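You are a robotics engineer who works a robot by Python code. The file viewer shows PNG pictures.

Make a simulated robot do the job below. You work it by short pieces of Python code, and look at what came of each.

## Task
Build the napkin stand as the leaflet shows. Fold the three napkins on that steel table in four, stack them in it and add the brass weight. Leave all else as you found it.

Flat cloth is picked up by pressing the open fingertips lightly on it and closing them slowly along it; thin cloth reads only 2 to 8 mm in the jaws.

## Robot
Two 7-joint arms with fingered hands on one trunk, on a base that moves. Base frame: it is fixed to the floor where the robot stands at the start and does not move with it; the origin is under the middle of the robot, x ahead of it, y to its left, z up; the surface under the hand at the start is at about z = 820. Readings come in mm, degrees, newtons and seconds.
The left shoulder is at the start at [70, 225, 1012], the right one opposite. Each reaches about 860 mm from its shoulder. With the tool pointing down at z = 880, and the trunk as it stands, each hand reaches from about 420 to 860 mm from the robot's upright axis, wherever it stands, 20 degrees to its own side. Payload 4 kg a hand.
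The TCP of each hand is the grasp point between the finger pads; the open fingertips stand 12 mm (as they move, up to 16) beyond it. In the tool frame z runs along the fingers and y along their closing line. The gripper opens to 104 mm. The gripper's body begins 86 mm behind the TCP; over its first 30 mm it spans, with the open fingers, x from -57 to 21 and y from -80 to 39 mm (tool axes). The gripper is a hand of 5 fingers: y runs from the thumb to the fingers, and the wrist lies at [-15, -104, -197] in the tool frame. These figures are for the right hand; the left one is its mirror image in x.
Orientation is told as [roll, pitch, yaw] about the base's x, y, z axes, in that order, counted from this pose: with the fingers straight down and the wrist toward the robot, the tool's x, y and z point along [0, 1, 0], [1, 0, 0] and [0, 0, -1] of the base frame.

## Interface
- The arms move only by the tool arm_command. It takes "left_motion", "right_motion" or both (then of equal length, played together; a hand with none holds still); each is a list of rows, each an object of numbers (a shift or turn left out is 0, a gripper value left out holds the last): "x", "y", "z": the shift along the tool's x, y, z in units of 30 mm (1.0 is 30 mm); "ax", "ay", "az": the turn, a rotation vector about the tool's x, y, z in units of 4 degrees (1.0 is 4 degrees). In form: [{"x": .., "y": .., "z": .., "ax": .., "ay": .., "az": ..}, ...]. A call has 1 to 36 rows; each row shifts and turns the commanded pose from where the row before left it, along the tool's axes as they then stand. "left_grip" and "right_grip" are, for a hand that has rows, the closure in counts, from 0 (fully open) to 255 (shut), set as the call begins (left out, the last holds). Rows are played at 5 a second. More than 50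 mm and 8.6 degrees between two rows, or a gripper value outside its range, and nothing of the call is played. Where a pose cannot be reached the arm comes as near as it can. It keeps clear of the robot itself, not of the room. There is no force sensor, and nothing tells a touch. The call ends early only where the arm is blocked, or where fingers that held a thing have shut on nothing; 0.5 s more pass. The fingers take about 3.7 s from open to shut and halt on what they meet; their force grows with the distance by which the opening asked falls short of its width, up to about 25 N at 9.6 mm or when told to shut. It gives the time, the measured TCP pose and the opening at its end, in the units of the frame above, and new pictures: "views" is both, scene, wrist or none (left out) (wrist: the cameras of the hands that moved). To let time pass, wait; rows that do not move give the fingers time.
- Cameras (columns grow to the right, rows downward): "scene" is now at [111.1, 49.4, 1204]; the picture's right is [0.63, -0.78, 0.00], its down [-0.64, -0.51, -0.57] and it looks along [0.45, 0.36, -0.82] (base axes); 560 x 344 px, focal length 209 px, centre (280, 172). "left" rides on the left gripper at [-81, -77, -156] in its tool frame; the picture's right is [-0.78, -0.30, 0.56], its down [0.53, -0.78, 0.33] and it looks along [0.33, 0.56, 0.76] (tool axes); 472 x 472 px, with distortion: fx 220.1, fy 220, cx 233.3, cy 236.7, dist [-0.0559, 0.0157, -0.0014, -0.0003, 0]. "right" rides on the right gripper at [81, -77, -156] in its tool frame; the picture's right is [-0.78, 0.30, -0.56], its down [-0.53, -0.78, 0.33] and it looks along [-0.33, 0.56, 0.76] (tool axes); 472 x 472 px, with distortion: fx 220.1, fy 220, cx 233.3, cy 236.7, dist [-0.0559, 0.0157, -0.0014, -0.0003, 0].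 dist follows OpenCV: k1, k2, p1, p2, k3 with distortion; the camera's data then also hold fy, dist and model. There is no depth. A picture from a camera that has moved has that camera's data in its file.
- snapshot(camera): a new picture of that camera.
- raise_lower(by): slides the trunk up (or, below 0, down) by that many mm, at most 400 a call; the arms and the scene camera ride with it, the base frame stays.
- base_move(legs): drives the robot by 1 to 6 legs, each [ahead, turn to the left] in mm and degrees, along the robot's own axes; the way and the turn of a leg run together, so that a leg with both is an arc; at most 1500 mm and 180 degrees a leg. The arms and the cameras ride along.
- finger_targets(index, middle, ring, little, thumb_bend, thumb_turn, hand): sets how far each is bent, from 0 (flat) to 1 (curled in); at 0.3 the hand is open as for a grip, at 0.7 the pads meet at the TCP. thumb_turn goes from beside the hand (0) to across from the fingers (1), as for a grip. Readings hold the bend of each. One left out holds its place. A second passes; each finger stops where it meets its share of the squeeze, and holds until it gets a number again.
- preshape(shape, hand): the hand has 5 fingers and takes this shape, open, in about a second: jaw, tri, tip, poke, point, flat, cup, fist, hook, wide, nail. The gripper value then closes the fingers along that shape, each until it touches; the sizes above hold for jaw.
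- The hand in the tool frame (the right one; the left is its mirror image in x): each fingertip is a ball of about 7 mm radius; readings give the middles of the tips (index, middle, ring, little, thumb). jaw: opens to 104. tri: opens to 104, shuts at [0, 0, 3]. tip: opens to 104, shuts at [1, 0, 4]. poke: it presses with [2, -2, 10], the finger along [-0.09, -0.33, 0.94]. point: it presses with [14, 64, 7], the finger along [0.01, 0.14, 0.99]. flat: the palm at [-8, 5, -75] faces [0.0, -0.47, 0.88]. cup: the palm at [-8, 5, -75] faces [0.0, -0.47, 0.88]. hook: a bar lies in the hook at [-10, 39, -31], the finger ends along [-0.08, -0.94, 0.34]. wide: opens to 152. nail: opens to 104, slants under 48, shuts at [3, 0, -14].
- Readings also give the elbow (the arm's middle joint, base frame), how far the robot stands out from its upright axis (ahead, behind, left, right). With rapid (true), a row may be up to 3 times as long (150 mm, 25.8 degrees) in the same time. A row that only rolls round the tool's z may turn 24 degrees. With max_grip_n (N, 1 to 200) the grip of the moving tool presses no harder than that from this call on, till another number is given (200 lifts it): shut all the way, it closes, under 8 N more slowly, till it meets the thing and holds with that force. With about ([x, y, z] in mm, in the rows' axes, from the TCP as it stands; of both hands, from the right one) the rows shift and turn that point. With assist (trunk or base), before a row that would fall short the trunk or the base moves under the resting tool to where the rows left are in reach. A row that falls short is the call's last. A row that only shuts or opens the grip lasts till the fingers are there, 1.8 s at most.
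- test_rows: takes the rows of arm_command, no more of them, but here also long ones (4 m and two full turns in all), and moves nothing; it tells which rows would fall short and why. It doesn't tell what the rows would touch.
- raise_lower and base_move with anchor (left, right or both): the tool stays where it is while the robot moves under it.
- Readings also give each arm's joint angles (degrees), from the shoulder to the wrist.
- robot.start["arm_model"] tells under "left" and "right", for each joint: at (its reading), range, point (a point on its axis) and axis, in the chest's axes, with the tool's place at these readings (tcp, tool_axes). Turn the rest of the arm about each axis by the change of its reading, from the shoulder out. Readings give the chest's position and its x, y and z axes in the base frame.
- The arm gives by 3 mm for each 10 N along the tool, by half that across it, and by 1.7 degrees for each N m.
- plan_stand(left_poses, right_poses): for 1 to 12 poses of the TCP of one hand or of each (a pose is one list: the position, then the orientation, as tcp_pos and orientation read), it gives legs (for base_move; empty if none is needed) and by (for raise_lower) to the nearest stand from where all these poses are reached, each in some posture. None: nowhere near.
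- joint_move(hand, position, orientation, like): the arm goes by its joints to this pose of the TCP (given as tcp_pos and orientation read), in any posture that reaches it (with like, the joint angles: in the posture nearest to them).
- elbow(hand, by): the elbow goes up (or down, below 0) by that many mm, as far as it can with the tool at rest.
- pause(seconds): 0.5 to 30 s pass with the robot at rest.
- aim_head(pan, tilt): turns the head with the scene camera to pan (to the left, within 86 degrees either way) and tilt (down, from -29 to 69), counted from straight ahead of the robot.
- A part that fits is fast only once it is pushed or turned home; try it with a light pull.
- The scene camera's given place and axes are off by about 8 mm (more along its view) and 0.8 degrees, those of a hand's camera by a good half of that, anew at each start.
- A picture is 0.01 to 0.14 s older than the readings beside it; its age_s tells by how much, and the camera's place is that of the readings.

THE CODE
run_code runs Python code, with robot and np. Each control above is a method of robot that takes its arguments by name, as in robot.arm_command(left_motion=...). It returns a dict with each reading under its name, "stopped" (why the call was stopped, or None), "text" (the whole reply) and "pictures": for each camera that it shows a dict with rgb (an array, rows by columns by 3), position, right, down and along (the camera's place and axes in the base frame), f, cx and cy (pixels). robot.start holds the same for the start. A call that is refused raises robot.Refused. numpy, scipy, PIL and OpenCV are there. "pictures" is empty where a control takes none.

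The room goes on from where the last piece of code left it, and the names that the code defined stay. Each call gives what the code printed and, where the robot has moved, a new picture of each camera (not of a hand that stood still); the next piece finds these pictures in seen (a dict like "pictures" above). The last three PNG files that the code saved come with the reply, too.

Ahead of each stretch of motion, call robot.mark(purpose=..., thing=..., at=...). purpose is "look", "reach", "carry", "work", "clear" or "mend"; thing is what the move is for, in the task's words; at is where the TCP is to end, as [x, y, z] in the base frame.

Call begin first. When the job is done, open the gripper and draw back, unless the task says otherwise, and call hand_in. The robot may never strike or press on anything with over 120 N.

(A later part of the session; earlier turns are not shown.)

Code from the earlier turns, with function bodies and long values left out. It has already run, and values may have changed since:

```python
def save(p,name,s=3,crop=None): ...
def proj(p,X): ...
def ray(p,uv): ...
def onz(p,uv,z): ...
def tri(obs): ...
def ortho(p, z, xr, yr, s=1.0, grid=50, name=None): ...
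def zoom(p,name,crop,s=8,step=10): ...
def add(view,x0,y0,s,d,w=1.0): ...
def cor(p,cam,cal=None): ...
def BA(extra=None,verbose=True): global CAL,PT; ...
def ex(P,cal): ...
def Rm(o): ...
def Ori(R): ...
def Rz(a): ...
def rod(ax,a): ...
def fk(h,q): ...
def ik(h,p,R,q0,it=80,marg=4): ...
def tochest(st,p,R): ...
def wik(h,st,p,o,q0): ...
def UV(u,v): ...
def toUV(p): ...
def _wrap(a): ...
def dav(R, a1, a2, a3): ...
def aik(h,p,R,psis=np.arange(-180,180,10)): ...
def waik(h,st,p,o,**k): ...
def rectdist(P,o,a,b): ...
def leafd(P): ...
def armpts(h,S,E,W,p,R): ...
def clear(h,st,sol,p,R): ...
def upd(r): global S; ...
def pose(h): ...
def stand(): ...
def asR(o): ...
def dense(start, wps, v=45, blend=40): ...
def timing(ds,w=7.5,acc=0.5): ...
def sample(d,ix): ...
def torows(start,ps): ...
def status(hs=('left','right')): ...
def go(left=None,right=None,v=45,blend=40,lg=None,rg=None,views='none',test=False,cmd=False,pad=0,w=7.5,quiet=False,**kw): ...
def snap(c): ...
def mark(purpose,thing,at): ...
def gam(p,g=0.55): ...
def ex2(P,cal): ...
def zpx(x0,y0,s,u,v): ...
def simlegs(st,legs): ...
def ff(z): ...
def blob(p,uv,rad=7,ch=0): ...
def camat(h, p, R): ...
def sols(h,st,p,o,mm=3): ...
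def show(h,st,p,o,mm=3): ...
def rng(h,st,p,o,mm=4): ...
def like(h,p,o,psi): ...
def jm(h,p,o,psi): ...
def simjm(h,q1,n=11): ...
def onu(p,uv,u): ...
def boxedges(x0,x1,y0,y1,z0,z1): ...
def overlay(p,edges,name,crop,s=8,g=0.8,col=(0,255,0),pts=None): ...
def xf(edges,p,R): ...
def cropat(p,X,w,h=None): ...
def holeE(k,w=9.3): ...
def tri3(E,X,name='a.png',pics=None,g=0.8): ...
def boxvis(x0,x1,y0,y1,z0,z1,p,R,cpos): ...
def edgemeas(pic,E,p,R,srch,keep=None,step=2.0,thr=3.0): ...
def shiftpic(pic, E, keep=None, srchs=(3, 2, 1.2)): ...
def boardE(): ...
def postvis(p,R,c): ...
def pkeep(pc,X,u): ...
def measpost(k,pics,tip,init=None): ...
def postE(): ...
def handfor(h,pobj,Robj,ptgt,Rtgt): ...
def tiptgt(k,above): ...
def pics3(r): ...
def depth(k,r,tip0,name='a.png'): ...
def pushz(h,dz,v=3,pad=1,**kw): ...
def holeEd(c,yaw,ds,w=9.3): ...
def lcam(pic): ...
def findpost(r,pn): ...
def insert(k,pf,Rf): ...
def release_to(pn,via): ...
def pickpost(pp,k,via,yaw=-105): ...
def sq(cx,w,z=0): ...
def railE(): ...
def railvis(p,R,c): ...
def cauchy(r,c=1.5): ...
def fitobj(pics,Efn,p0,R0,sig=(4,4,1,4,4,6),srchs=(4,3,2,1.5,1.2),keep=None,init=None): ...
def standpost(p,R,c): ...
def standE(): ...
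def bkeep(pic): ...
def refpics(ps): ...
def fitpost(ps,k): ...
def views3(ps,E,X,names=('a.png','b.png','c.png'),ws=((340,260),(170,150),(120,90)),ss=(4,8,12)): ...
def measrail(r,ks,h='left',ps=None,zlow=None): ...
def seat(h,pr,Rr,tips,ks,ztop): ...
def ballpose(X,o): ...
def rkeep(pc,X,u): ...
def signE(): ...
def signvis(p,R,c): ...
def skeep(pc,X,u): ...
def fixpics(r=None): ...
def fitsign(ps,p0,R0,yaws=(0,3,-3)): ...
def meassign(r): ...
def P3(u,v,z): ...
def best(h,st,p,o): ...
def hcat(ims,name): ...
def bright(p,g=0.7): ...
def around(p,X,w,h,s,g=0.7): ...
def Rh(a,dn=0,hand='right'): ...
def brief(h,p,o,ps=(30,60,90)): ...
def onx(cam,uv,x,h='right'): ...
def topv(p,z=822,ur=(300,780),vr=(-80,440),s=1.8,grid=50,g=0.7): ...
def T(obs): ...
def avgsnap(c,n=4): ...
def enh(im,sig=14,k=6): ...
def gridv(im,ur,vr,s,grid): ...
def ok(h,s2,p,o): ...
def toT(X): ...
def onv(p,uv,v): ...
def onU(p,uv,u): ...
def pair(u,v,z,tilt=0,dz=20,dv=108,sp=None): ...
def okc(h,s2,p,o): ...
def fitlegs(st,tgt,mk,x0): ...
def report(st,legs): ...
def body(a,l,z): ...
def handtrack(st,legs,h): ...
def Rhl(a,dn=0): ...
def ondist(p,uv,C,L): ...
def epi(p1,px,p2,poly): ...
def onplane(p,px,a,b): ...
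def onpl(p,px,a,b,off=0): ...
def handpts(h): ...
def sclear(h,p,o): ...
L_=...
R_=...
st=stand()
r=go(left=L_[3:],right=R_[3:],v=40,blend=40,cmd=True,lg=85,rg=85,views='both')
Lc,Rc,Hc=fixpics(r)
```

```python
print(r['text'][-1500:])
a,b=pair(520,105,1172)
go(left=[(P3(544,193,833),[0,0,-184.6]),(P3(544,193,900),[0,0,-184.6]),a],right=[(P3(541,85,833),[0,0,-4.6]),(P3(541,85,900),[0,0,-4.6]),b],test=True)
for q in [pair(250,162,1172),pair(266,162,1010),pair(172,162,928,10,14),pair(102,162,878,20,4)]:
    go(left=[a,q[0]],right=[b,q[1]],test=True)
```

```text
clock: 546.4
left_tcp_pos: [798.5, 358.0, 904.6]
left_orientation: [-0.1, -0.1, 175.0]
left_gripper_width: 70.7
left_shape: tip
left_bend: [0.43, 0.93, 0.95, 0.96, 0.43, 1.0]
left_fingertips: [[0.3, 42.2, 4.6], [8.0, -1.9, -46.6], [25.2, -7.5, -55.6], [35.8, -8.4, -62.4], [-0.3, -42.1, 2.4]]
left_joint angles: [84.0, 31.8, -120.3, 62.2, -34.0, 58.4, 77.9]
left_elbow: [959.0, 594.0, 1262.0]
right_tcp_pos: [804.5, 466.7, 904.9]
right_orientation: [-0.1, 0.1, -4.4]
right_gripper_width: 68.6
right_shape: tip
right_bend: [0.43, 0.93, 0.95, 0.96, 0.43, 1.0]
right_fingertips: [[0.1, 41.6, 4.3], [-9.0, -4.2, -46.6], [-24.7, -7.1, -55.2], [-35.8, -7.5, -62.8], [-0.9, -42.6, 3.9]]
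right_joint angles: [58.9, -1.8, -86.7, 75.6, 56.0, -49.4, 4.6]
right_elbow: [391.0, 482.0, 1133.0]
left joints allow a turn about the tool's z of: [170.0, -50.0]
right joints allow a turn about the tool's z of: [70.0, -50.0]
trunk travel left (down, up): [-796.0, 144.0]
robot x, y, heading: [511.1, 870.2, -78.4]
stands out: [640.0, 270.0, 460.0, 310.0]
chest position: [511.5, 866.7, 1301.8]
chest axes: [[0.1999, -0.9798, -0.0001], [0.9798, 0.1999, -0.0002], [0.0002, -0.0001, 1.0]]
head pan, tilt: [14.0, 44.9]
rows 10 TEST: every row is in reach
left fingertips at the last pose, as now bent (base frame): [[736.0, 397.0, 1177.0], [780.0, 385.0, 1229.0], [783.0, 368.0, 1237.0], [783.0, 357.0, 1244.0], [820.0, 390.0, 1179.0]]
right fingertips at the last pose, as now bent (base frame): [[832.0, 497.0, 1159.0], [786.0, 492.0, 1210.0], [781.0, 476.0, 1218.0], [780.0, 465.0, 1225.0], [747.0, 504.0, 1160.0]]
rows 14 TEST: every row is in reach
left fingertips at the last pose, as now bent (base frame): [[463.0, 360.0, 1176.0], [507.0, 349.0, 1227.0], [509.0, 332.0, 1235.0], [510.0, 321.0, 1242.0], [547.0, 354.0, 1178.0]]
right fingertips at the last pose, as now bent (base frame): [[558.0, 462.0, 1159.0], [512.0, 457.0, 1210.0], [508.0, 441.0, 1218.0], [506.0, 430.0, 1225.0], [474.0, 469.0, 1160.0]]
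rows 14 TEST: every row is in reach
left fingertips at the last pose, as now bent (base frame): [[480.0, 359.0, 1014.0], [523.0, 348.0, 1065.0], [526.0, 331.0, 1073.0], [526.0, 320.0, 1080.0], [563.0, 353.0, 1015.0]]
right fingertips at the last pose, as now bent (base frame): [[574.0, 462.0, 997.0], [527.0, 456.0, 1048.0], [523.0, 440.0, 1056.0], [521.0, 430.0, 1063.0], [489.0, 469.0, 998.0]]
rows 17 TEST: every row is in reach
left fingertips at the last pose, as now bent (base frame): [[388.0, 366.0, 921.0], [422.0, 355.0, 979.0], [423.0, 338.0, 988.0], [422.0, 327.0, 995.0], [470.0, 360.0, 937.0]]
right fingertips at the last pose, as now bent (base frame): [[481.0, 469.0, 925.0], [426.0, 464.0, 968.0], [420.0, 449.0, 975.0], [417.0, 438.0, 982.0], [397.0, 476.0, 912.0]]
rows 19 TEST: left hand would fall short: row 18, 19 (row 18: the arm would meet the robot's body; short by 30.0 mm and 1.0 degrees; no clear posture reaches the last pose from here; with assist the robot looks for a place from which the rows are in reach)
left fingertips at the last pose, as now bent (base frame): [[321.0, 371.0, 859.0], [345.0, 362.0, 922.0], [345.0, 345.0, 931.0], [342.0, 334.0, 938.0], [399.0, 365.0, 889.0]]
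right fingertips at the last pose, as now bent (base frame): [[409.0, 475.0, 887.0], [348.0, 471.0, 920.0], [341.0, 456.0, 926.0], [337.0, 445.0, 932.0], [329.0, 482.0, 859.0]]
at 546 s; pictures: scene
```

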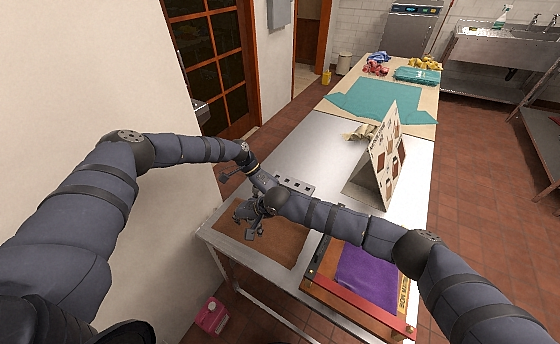

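```python
La_=(P3(543.5,192,832.3),[0,0,-182.8]); Ra_=(P3(541.5,84,832.3),[0,0,-2.8])
mark('reach','brown napkin',Ra_[0])
r=go(left=[(P3(543.5,192,848),La_[1]),La_+(8,)],right=[(P3(541.5,84,848),Ra_[1]),Ra_+(8,)],v=26,blend=5,cmd=True)
mark('work','brown napkin',Ra_[0])
r=upd(robot.arm_command(left_motion=[{'x':0}]*9,right_motion=[{'x':0}]*9,left_grip=255,right_grip=255,max_grip_n=14,views='both')); status()
Lc,Rc,Hc=fixpics(r)
hcat([around(Rc,P3(541,70,835),170,170,5,0.55),topv(Hc,824,(330,780),(-20,300),1.8)],'a.png')
```

```text
left [801.9, 357.7, 832.6] [0.0, 0.4, 176.9] w 70.7 q [  74.   27. -118.   51.  -33.   57.   72.] E [936.0, 588.0, 1211.0]
right [804.8, 468.0, 832.4] [-0.1, 0.1, -2.6] w 68.9 q [ 54.  -4. -90.  64.  58. -41.  -4.] E [403.0, 504.0, 1108.0]
stand [ 511.5  866.7  -78.5 1301.2] t 548.0 stopped None
  err left [ 1.5 -1.3  0.3] [-0.  -0.4 -0.3]
  err right [-2.2  1.2  0.1] [-0.1  0.1  0.2]
left [801.9, 358.6, 833.0] [0.0, 0.5, 176.9] w 0.0 q [  74.   27. -118.   51.  -33.   57.   72.] E [937.0, 589.0, 1211.0]
right [805.0, 467.9, 834.5] [-0.1, 0.0, -2.6] w 0.0 q [ 54.  -4. -90.  65.  58. -41.  -4.] E [403.0, 503.0, 1108.0]
stand [ 511.1  867.3  -78.5 1301.1] t 553.0 stopped None
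at 553 s; pictures: scene, right, left, a.png
```

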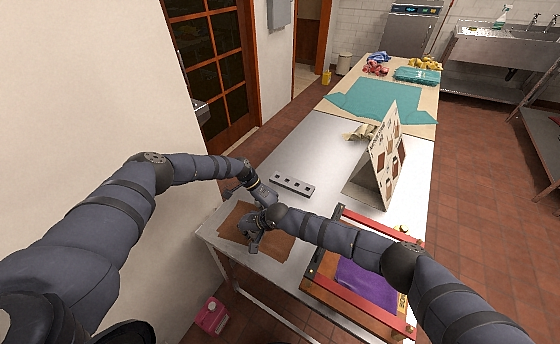

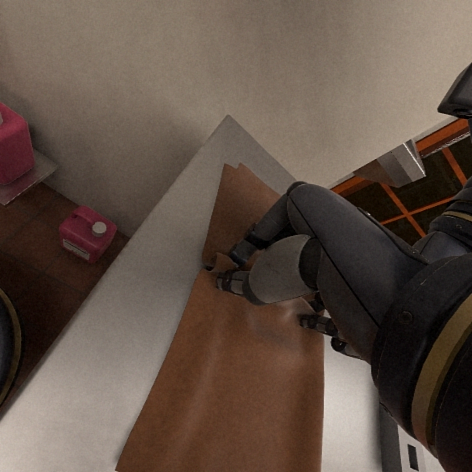

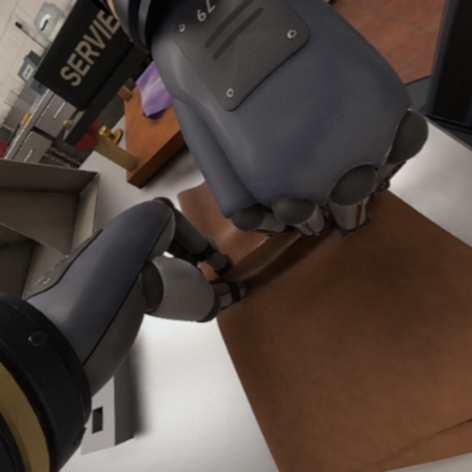

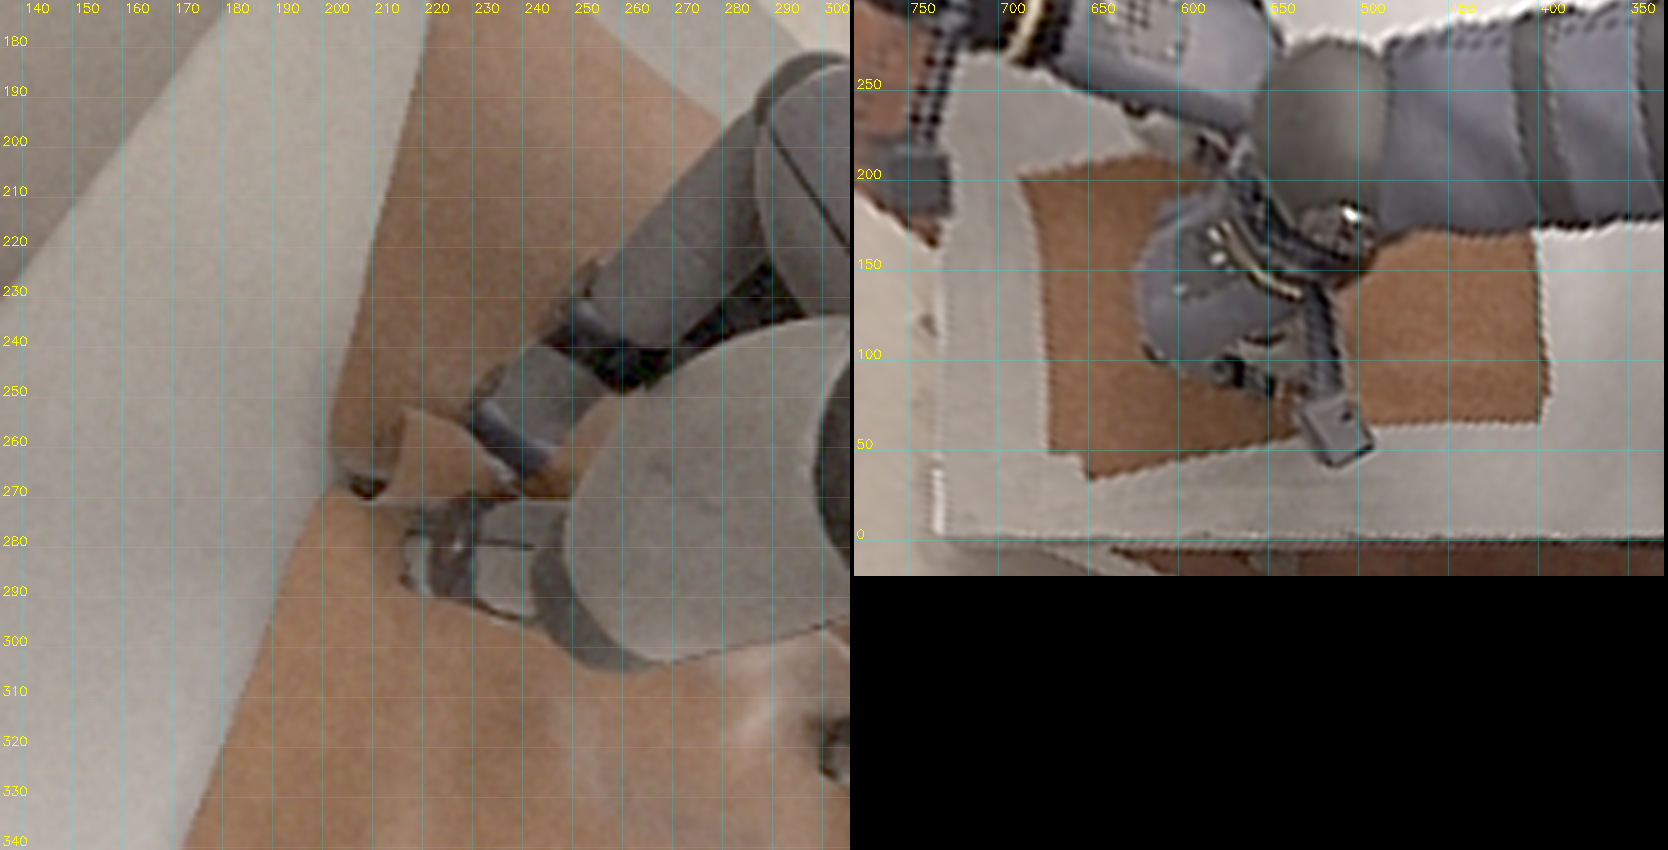

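```python
Ra=cor(avgsnap('right',12),'right'); Ra['cx']+=0.1; Ra['cy']-=0.28
La=cor(avgsnap('left',6),'left'); La['cx']-=0.65; La['cy']-=0.3
hcat([zoom(bright(Ra,0.5),None,(185,235,255,305),12,10),zoom(bright(La,0.55),None,(190,190,340,330),6,10)],'a.png')
hcat([topv(La,824,(330,780),(-20,300),1.9,g=0.55),topv(Ra,824,(330,780),(-20,300),1.9,g=0.55)],'b.png')
```

```text
at 553 s; pictures: a.png, b.png
```

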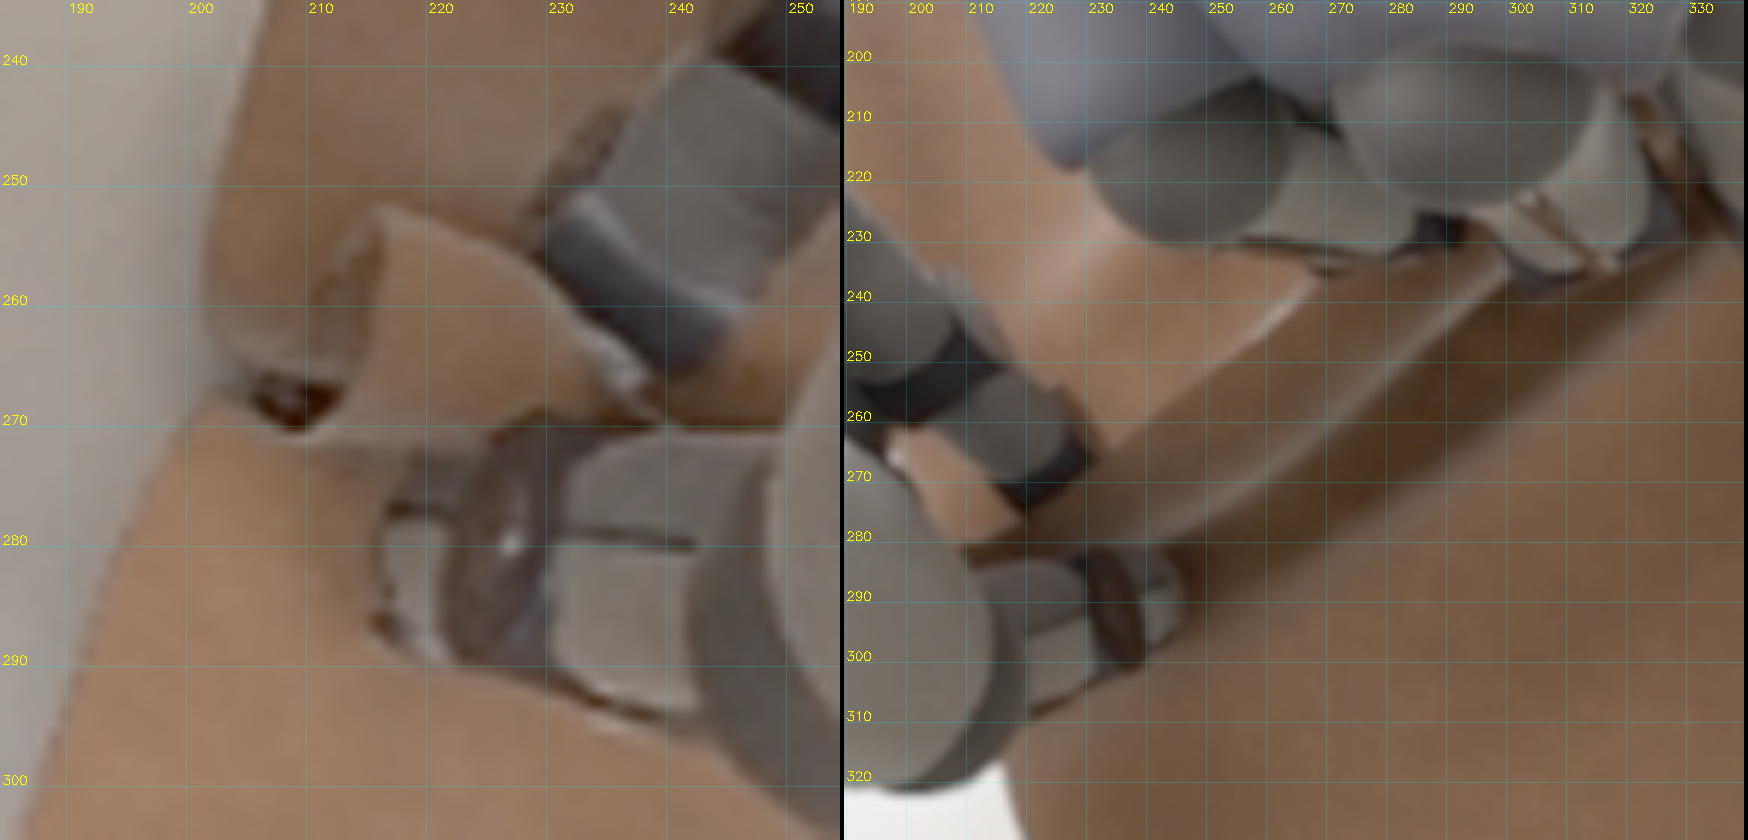

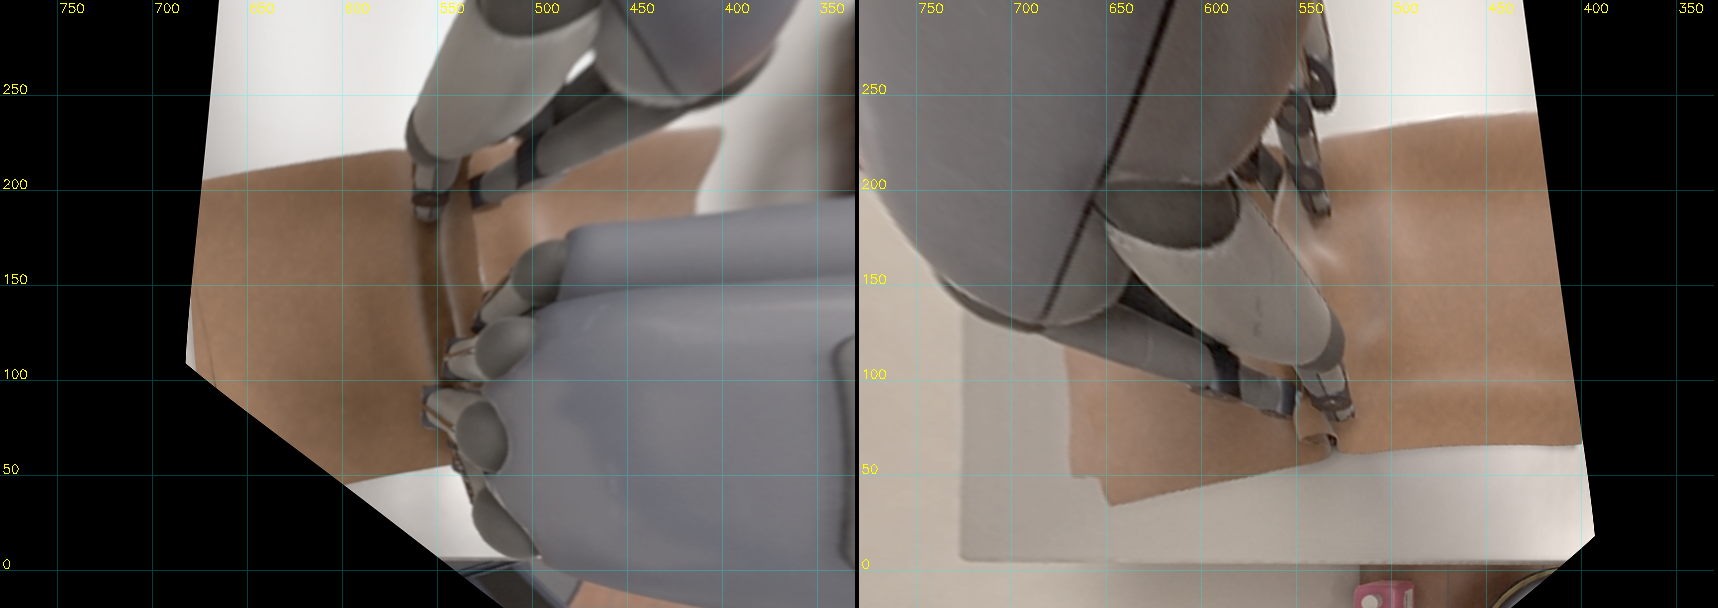

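```python
o=[0,-4,-182.8]
mark('mend','brown napkin',P3(543.5,192,832))
r=go(left=[(P3(545,192,839),o,3),(P3(551.5,192,839),o,2.2),(P3(551.5,192,831.6),o,4)],blend=1,cmd=True,lg=168,views='wrist')
L1=cor(r['pictures']['left'],'left')
r=go(left=[(P3(543.5,192,831.6),o,1.4)],cmd=True,lg=255,max_grip_n=14,pad=2,views='both')
Lc,Rc,Hc=fixpics(r)
hcat([topv(L1,824,(380,740),(-20,300),1.6,g=0.55),topv(Lc,824,(380,740),(-20,300),1.6,g=0.55),topv(Hc,824,(380,740),(-20,300),1.6)],'b.png')
```

```text
left [809.5, 357.5, 833.9] [-0.1, -3.7, 177.0] w 35.6 q [  72.   27. -115.   45.  -30.   62.   68.] E [934.0, 592.0, 1198.0]
stand [ 511.   868.   -78.5 1301.3] t 554.8 stopped None
  err left [ 1.2 -0.9  2.3] [ 0.1 -0.3 -0.2]
left [802.5, 357.6, 833.6] [-0.2, -3.7, 177.0] w 0.0 q [  72.   27. -115.   46.  -30.   61.   68.] E [934.0, 591.0, 1199.0]
stand [ 511.1  867.5  -78.5 1301.1] t 558.8 stopped None
  err left [ 2.1 -1.4  2. ] [ 0.2 -0.3 -0.2]
at 559 s; pictures: scene, left, b.png
```

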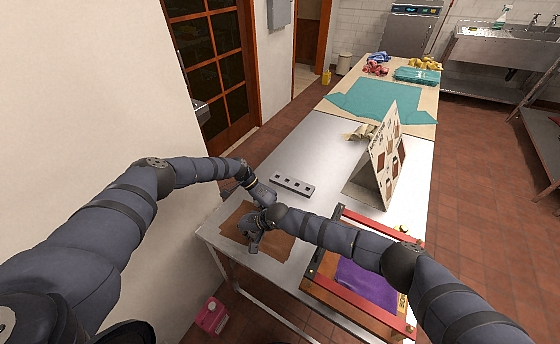

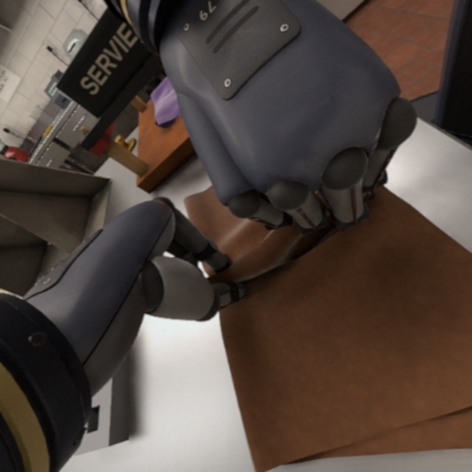

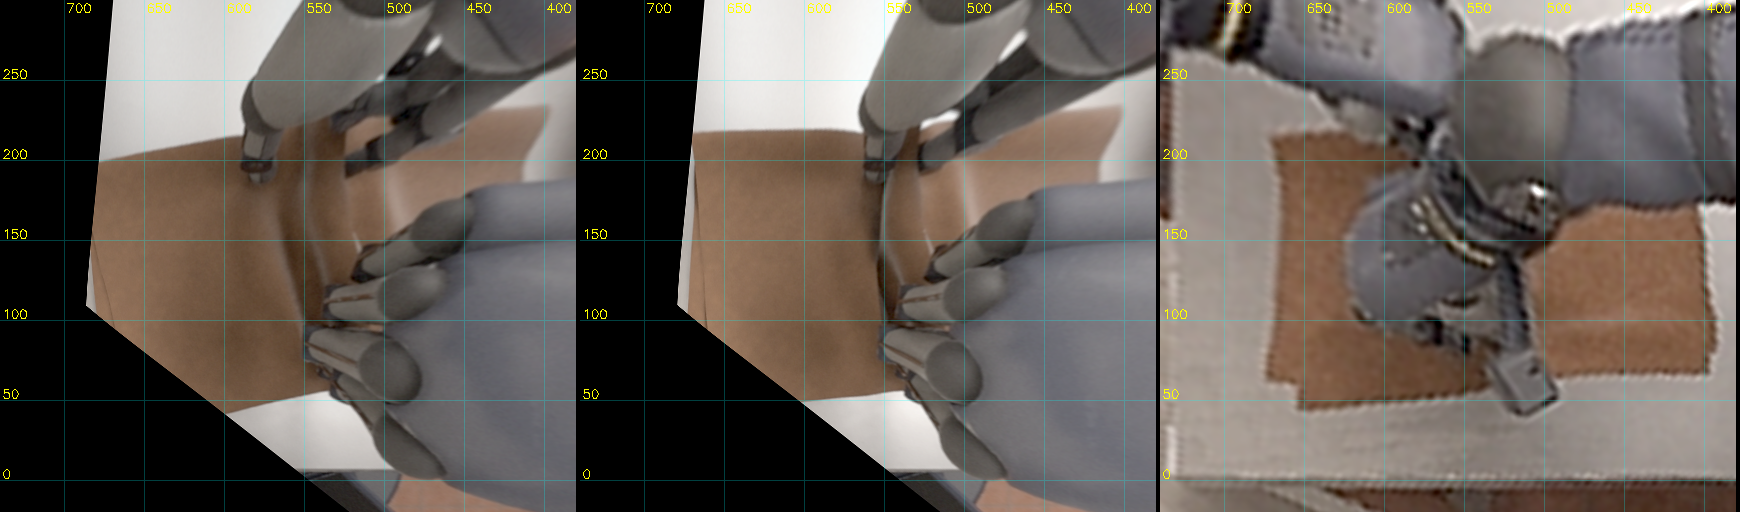

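```python
mark('work','brown napkin',P3(541.5,84,1000))
r=go(left=[(P3(543.5,192,860),[0,-2,-183],12),(P3(543.5,192,930),[0,0,-184],20)],right=[(P3(541.5,84,860),[0,0,-3],12),(P3(541.5,84,930),[0,0,-4],20)],v=20,blend=10,cmd=True,views='both')
Lc,Rc,Hc=fixpics(r)
hcat([zoom(bright(Rc,0.5),None,(120,200,340,420),4,20),zoom(bright(Lc,0.55),None,(180,180,420,420),3.5,20)],'a.png')
```

```text
left [801.5, 358.5, 929.8] [-0.3, 0.3, 175.7] w 0.0 q [  88.   34. -121.   66.  -34.   59.   81.] E [967.0, 598.0, 1280.0]
right [804.5, 467.4, 930.2] [0.2, 0.4, -3.6] w 0.0 q [ 62.  -2. -86.  78.  59. -52.   5.] E [391.0, 474.0, 1147.0]
stand [ 511.6  866.6  -78.5 1301.3] t 560.7 stopped None
  err left [ 1.1 -0.5 -0.2] [ 0.3 -0.3 -0.3]
  err right [-2.5  0.6  0.2] [0.2 0.4 0.4]
at 561 s; pictures: scene, right, left, a.png
```

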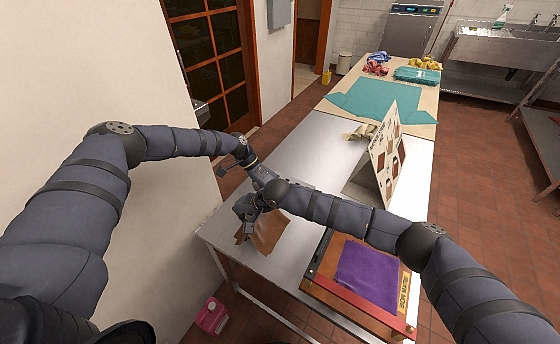

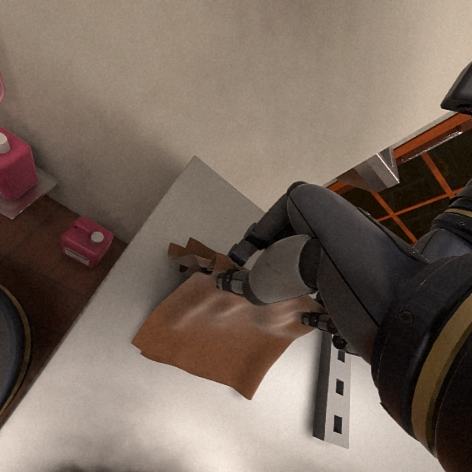

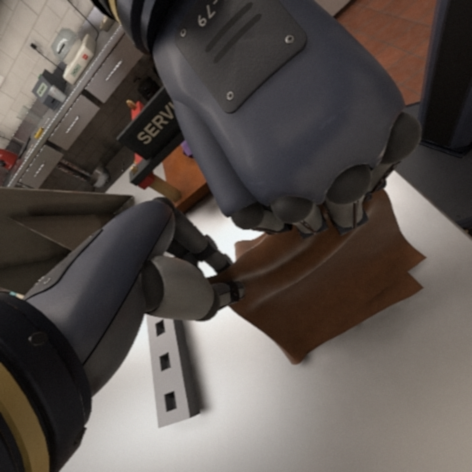

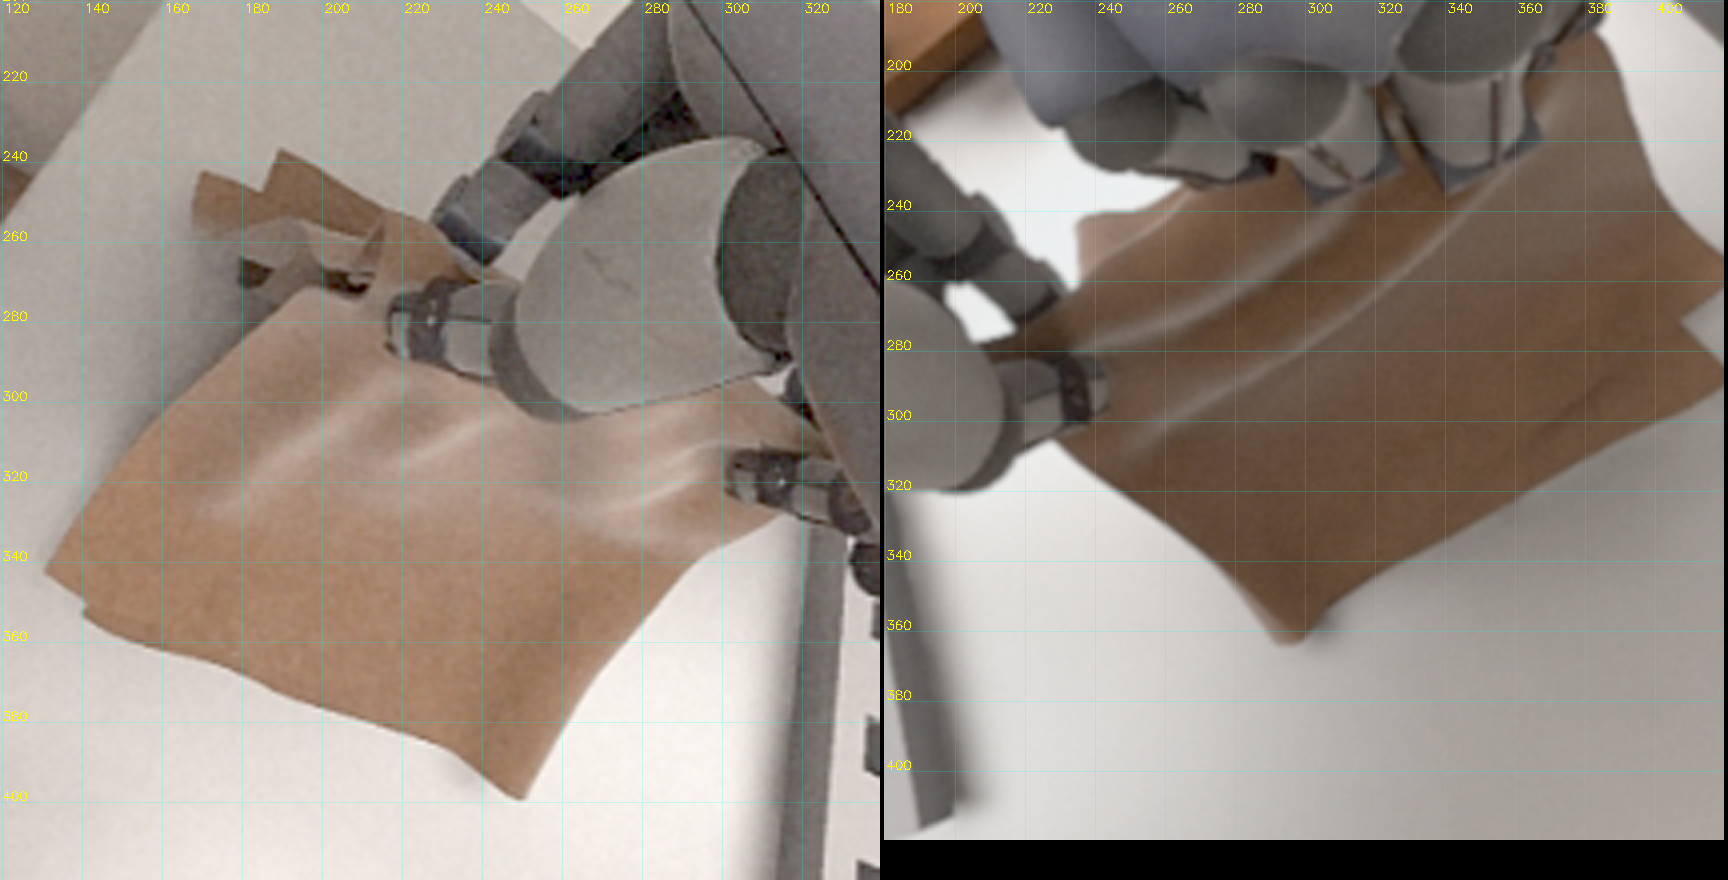

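```python
a,b=pair(520,125,1172,0,0)
mark('carry','brown napkin',P3(260,108,1172))
r=go(left=[(P3(543.5,192,1010),[0,0,-184.6]),a],right=[(P3(541.5,84,1010),[0,0,-4.6]),b],v=34,blend=40,cmd=True)
r=upd(robot.base_move(legs=[[0,-9.5]])); status()
print(np.round(toT(pose('left')[0])),np.round(toT(pose('right')[0])))
Lc,Rc,Hc=fixpics()
hcat([zoom(bright(Rc,0.5),None,(120,200,340,420),4,20),zoom(bright(Lc,0.55),None,(180,180,420,420),3.5,20)],'a.png')
```

```text
left [778.1, 372.6, 1172.1] [-0.1, 0.2, 175.3] w 0.0 q [ 115.   38. -119.   80.  -32.   72.  100.] E [983.0, 639.0, 1408.0]
right [787.2, 481.6, 1172.3] [0.1, 0.2, -4.4] w 0.0 q [ 82.  -1. -70.  92.  73. -75.  15.] E [393.0, 437.0, 1265.0]
stand [ 511.3  866.6  -78.5 1301.3] t 563.1 stopped None
  err left [ 0.1 -1.3  0.1] [ 0.1 -0.2 -0.1]
  err right [-1.4  0.2  0.3] [0.1 0.2 0.2]
left [691.3, 335.1, 1171.6] [-0.2, 0.3, 165.8] w 0.0 q [ 115.   39. -119.   80.  -32.   72.  100.] E [939.0, 565.0, 1408.0]
right [718.3, 440.7, 1172.2] [0.1, 0.2, -14.0] w 0.0 q [ 82.  -1. -70.  92.  73. -75.  15.] E [323.0, 462.0, 1265.0]
stand [ 509.6  866.   -88.  1301.3] t 564.9 stopped None
[ 437.  225. 1172.] [ 455.  117. 1172.]
at 567 s; pictures: scene, right, left, a.png
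```

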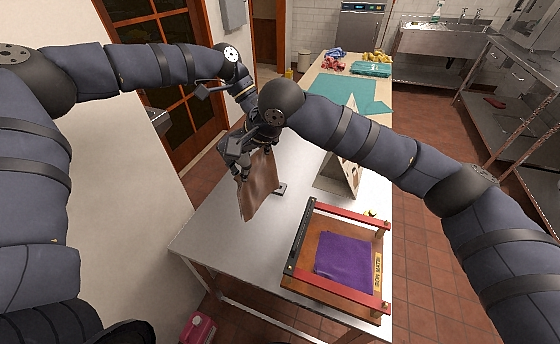

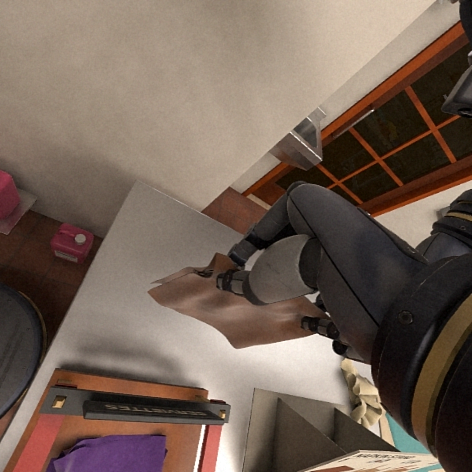

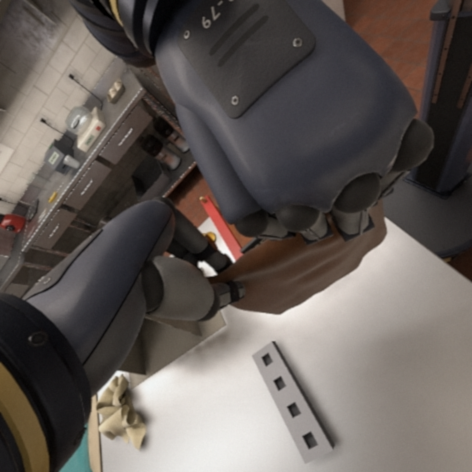

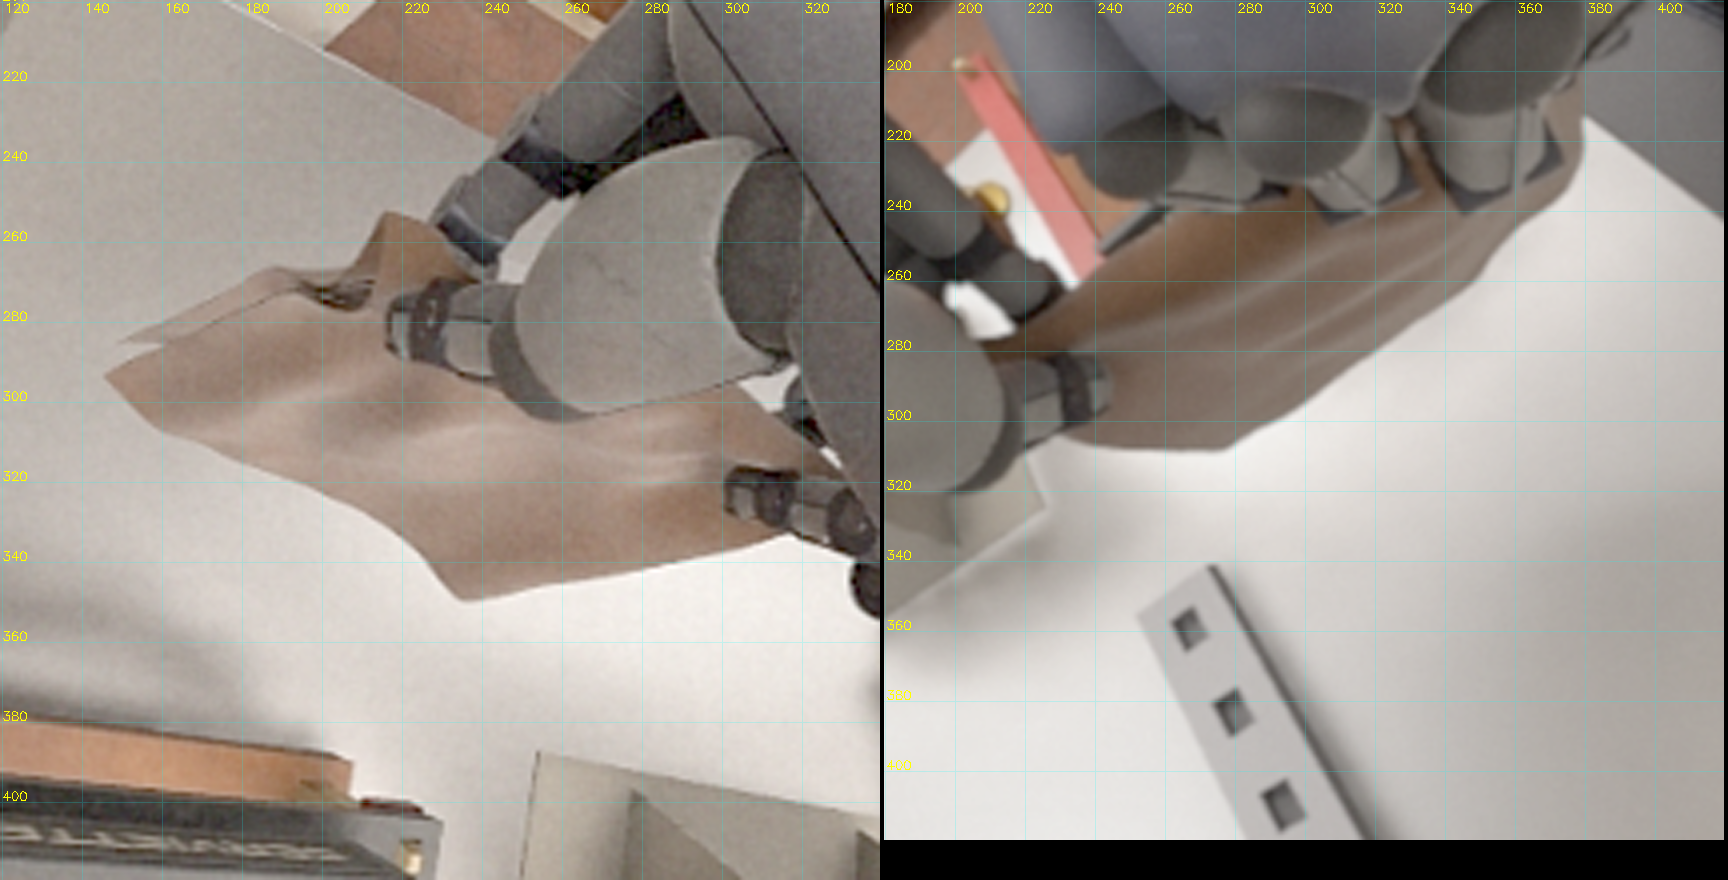

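```python
Ha=cor(avgsnap('scene',6),'scene'); Ha['cx']-=0.07; Ha['cy']-=0.6
hcat([zoom(bright(Ha,0.6),None,(225,130,295,230),8,10),topv(Ha,853,(0,350),(-20,330),2.2)],'a.png')
T([(Rc,(146,293.5)),(Ha,(245.5,221.5))])
T([(Rc,(236,349.5)),(Ha,(279,183))])
s=[pair(250,162,1172,0,0),pair(258,162,1075,0,0),pair(268,162,1030,0,0),pair(264,162,1000,0,0),pair(235,162,974,3,0),pair(172,162,922,10,0),pair(118,162,880,18,0),pair(110,162,875,20,0)]
go(left=[x[0] for x in s],right=[x[1] for x in s],test=True)
```

```text
u,v,z [440.2  83.4] 1032.7 [[-0.08, -0.31], [0.15, -0.03]]
u,v,z [397.4 217. ] 1059.1 [[2.14, 1.43], [-0.7, 0.89]]
rows 14 TEST: every row is in reach
left fingertips at the last pose, as now bent (base frame): [[365.0, 373.0, 870.0], [349.0, 364.0, 932.0], [347.0, 347.0, 939.0], [346.0, 335.0, 944.0], [378.0, 369.0, 875.0]]
right fingertips at the last pose, as now bent (base frame): [[381.0, 479.0, 873.0], [355.0, 470.0, 931.0], [350.0, 455.0, 935.0], [345.0, 443.0, 940.0], [368.0, 477.0, 868.0]]
at 568 s; pictures: scene, a.png
```

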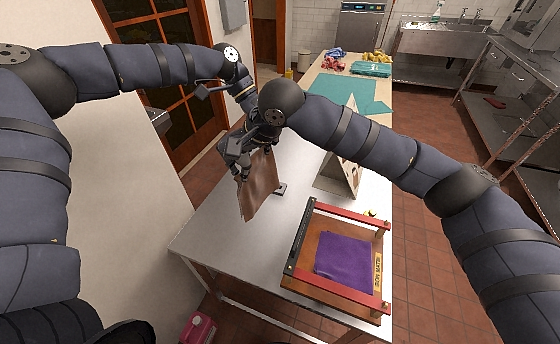

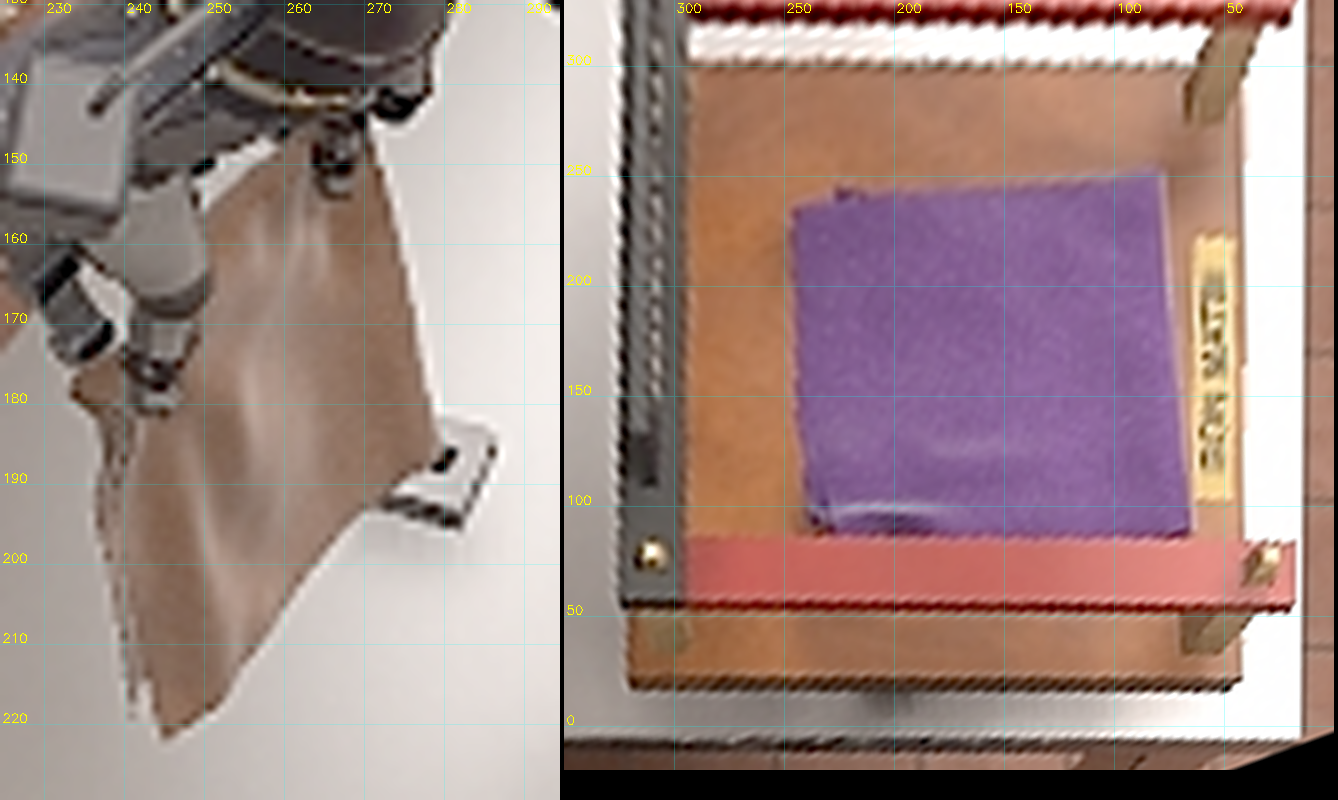

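```python
s2=[pair(252,162,1000,0,0),pair(240,162,982,2,0),pair(180,162,926,10,0),pair(122,162,883,18,0),pair(110,162,877,20,0),pair(66,162,882,20,0),pair(66,162,960,10,0)]
for a,b in s2: print(round(sclear('left',a[0],a[1])),round(sclear('right',b[0],b[1])))
s=[pair(250,162,1165,0,0),pair(252,162,1030,0,0)]
mark('carry','brown napkin',s2[4][1][0])
r=go(left=[x[0] for x in s],right=[x[1] for x in s],v=28,blend=22,views='both',pad=2)
Lc,Rc,Hc=fixpics(r)
hcat([zoom(bright(Rc,0.5),None,(100,180,340,420),3.5,20),around(Hc,P3(220,162,920),130,130,6)],'a.png')
```

```text
33 31
24 43
40 43
0 25
0 19
6 24
49 46
left [509.1, 358.9, 1030.1] [0.2, 0.2, 175.4] w 0.0 q [ 104.   18. -124.   87.  -38.   36.  120.] E [838.0, 497.0, 1367.0]
right [519.4, 466.3, 1029.7] [0.0, 0.0, -4.6] w 0.0 q [ 59.  36. -69. 119.  73. -66.  -8.] E [121.0, 540.0, 1163.0]
stand [ 511.2  866.6  -88.  1301.4] t 570.8 stopped None
  err left [1.2 0.4 0.1] [-0.2 -0.2 -0. ]
  err right [ 0.9  0.3 -0.3] [0. 0. 0.]
at 572 s; pictures: scene, right, left, a.png
```

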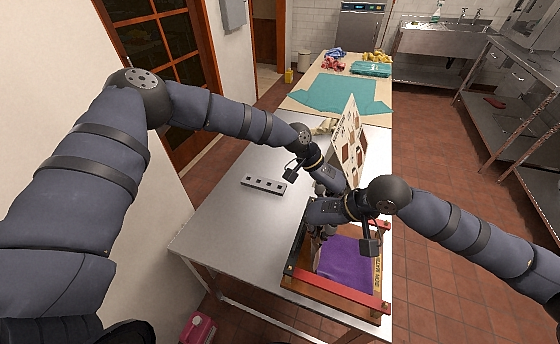

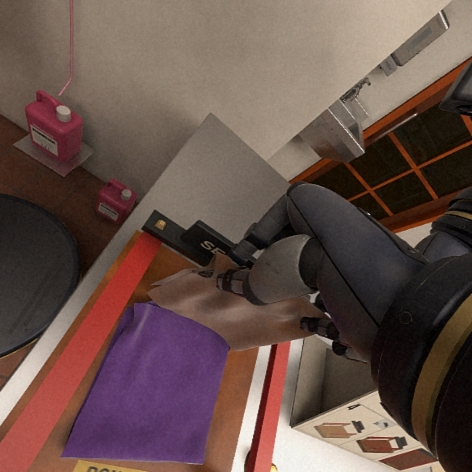

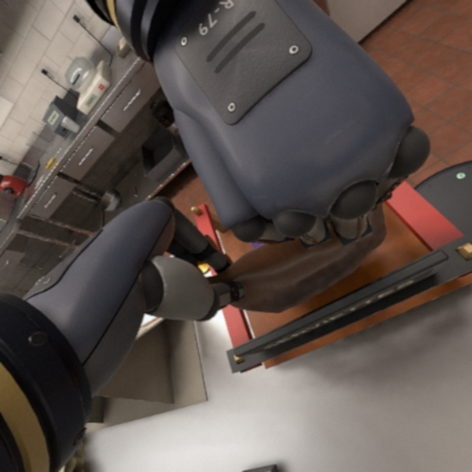

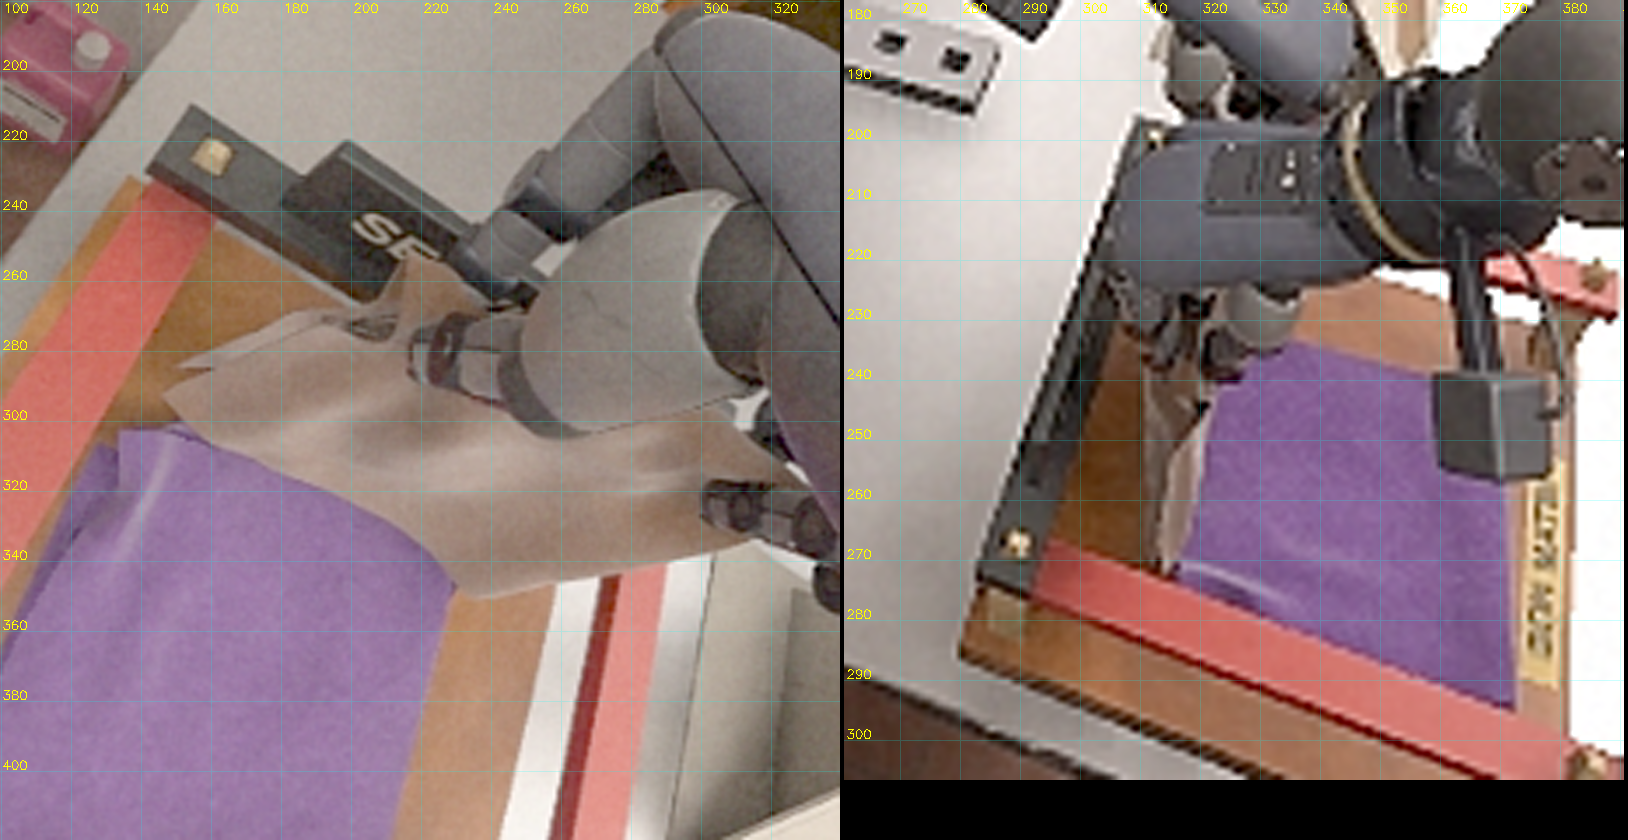

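```python
s2=[pair(256,160,1004,0,0),pair(243,160,984,2,0),pair(182,160,927,10,0),pair(124,160,884,18,0),pair(113,160,879,20,0)]
mark('carry','brown napkin',s2[-1][1][0])
r=go(left=[x[0] for x in s2],right=[x[1] for x in s2],v=16,blend=14,cmd=True,views='both')
Lc,Rc,Hc=fixpics(r)
hcat([topv(Hc,862,(0,350),(-20,330),1.7),topv(Rc,862,(0,350),(-20,330),1.7,g=0.55),topv(Lc,862,(0,350),(-20,330),1.7,g=0.6)],'a.png')
```

```text
left [370.5, 372.4, 879.9] [0.1, 19.7, 175.4] w 0.0 q [  76.  -14. -112.   50.  -78.   53.  144.] E [650.0, 497.0, 1221.0]
right [380.9, 479.7, 879.8] [-0.2, -19.9, -4.6] w 0.0 q [ 27.  60. -62. 105. 114. -37. -78.] E [17.0, 689.0, 1144.0]
stand [ 511.1  866.8  -88.  1302.9] t 575.0 stopped None
  err left [1.  0.8 0.9] [-0.1  0.3 -0. ]
  err right [0.8 0.6 0.8] [-0.2  0.1 -0.1]
at 575 s; pictures: scene, right, left, a.png
```

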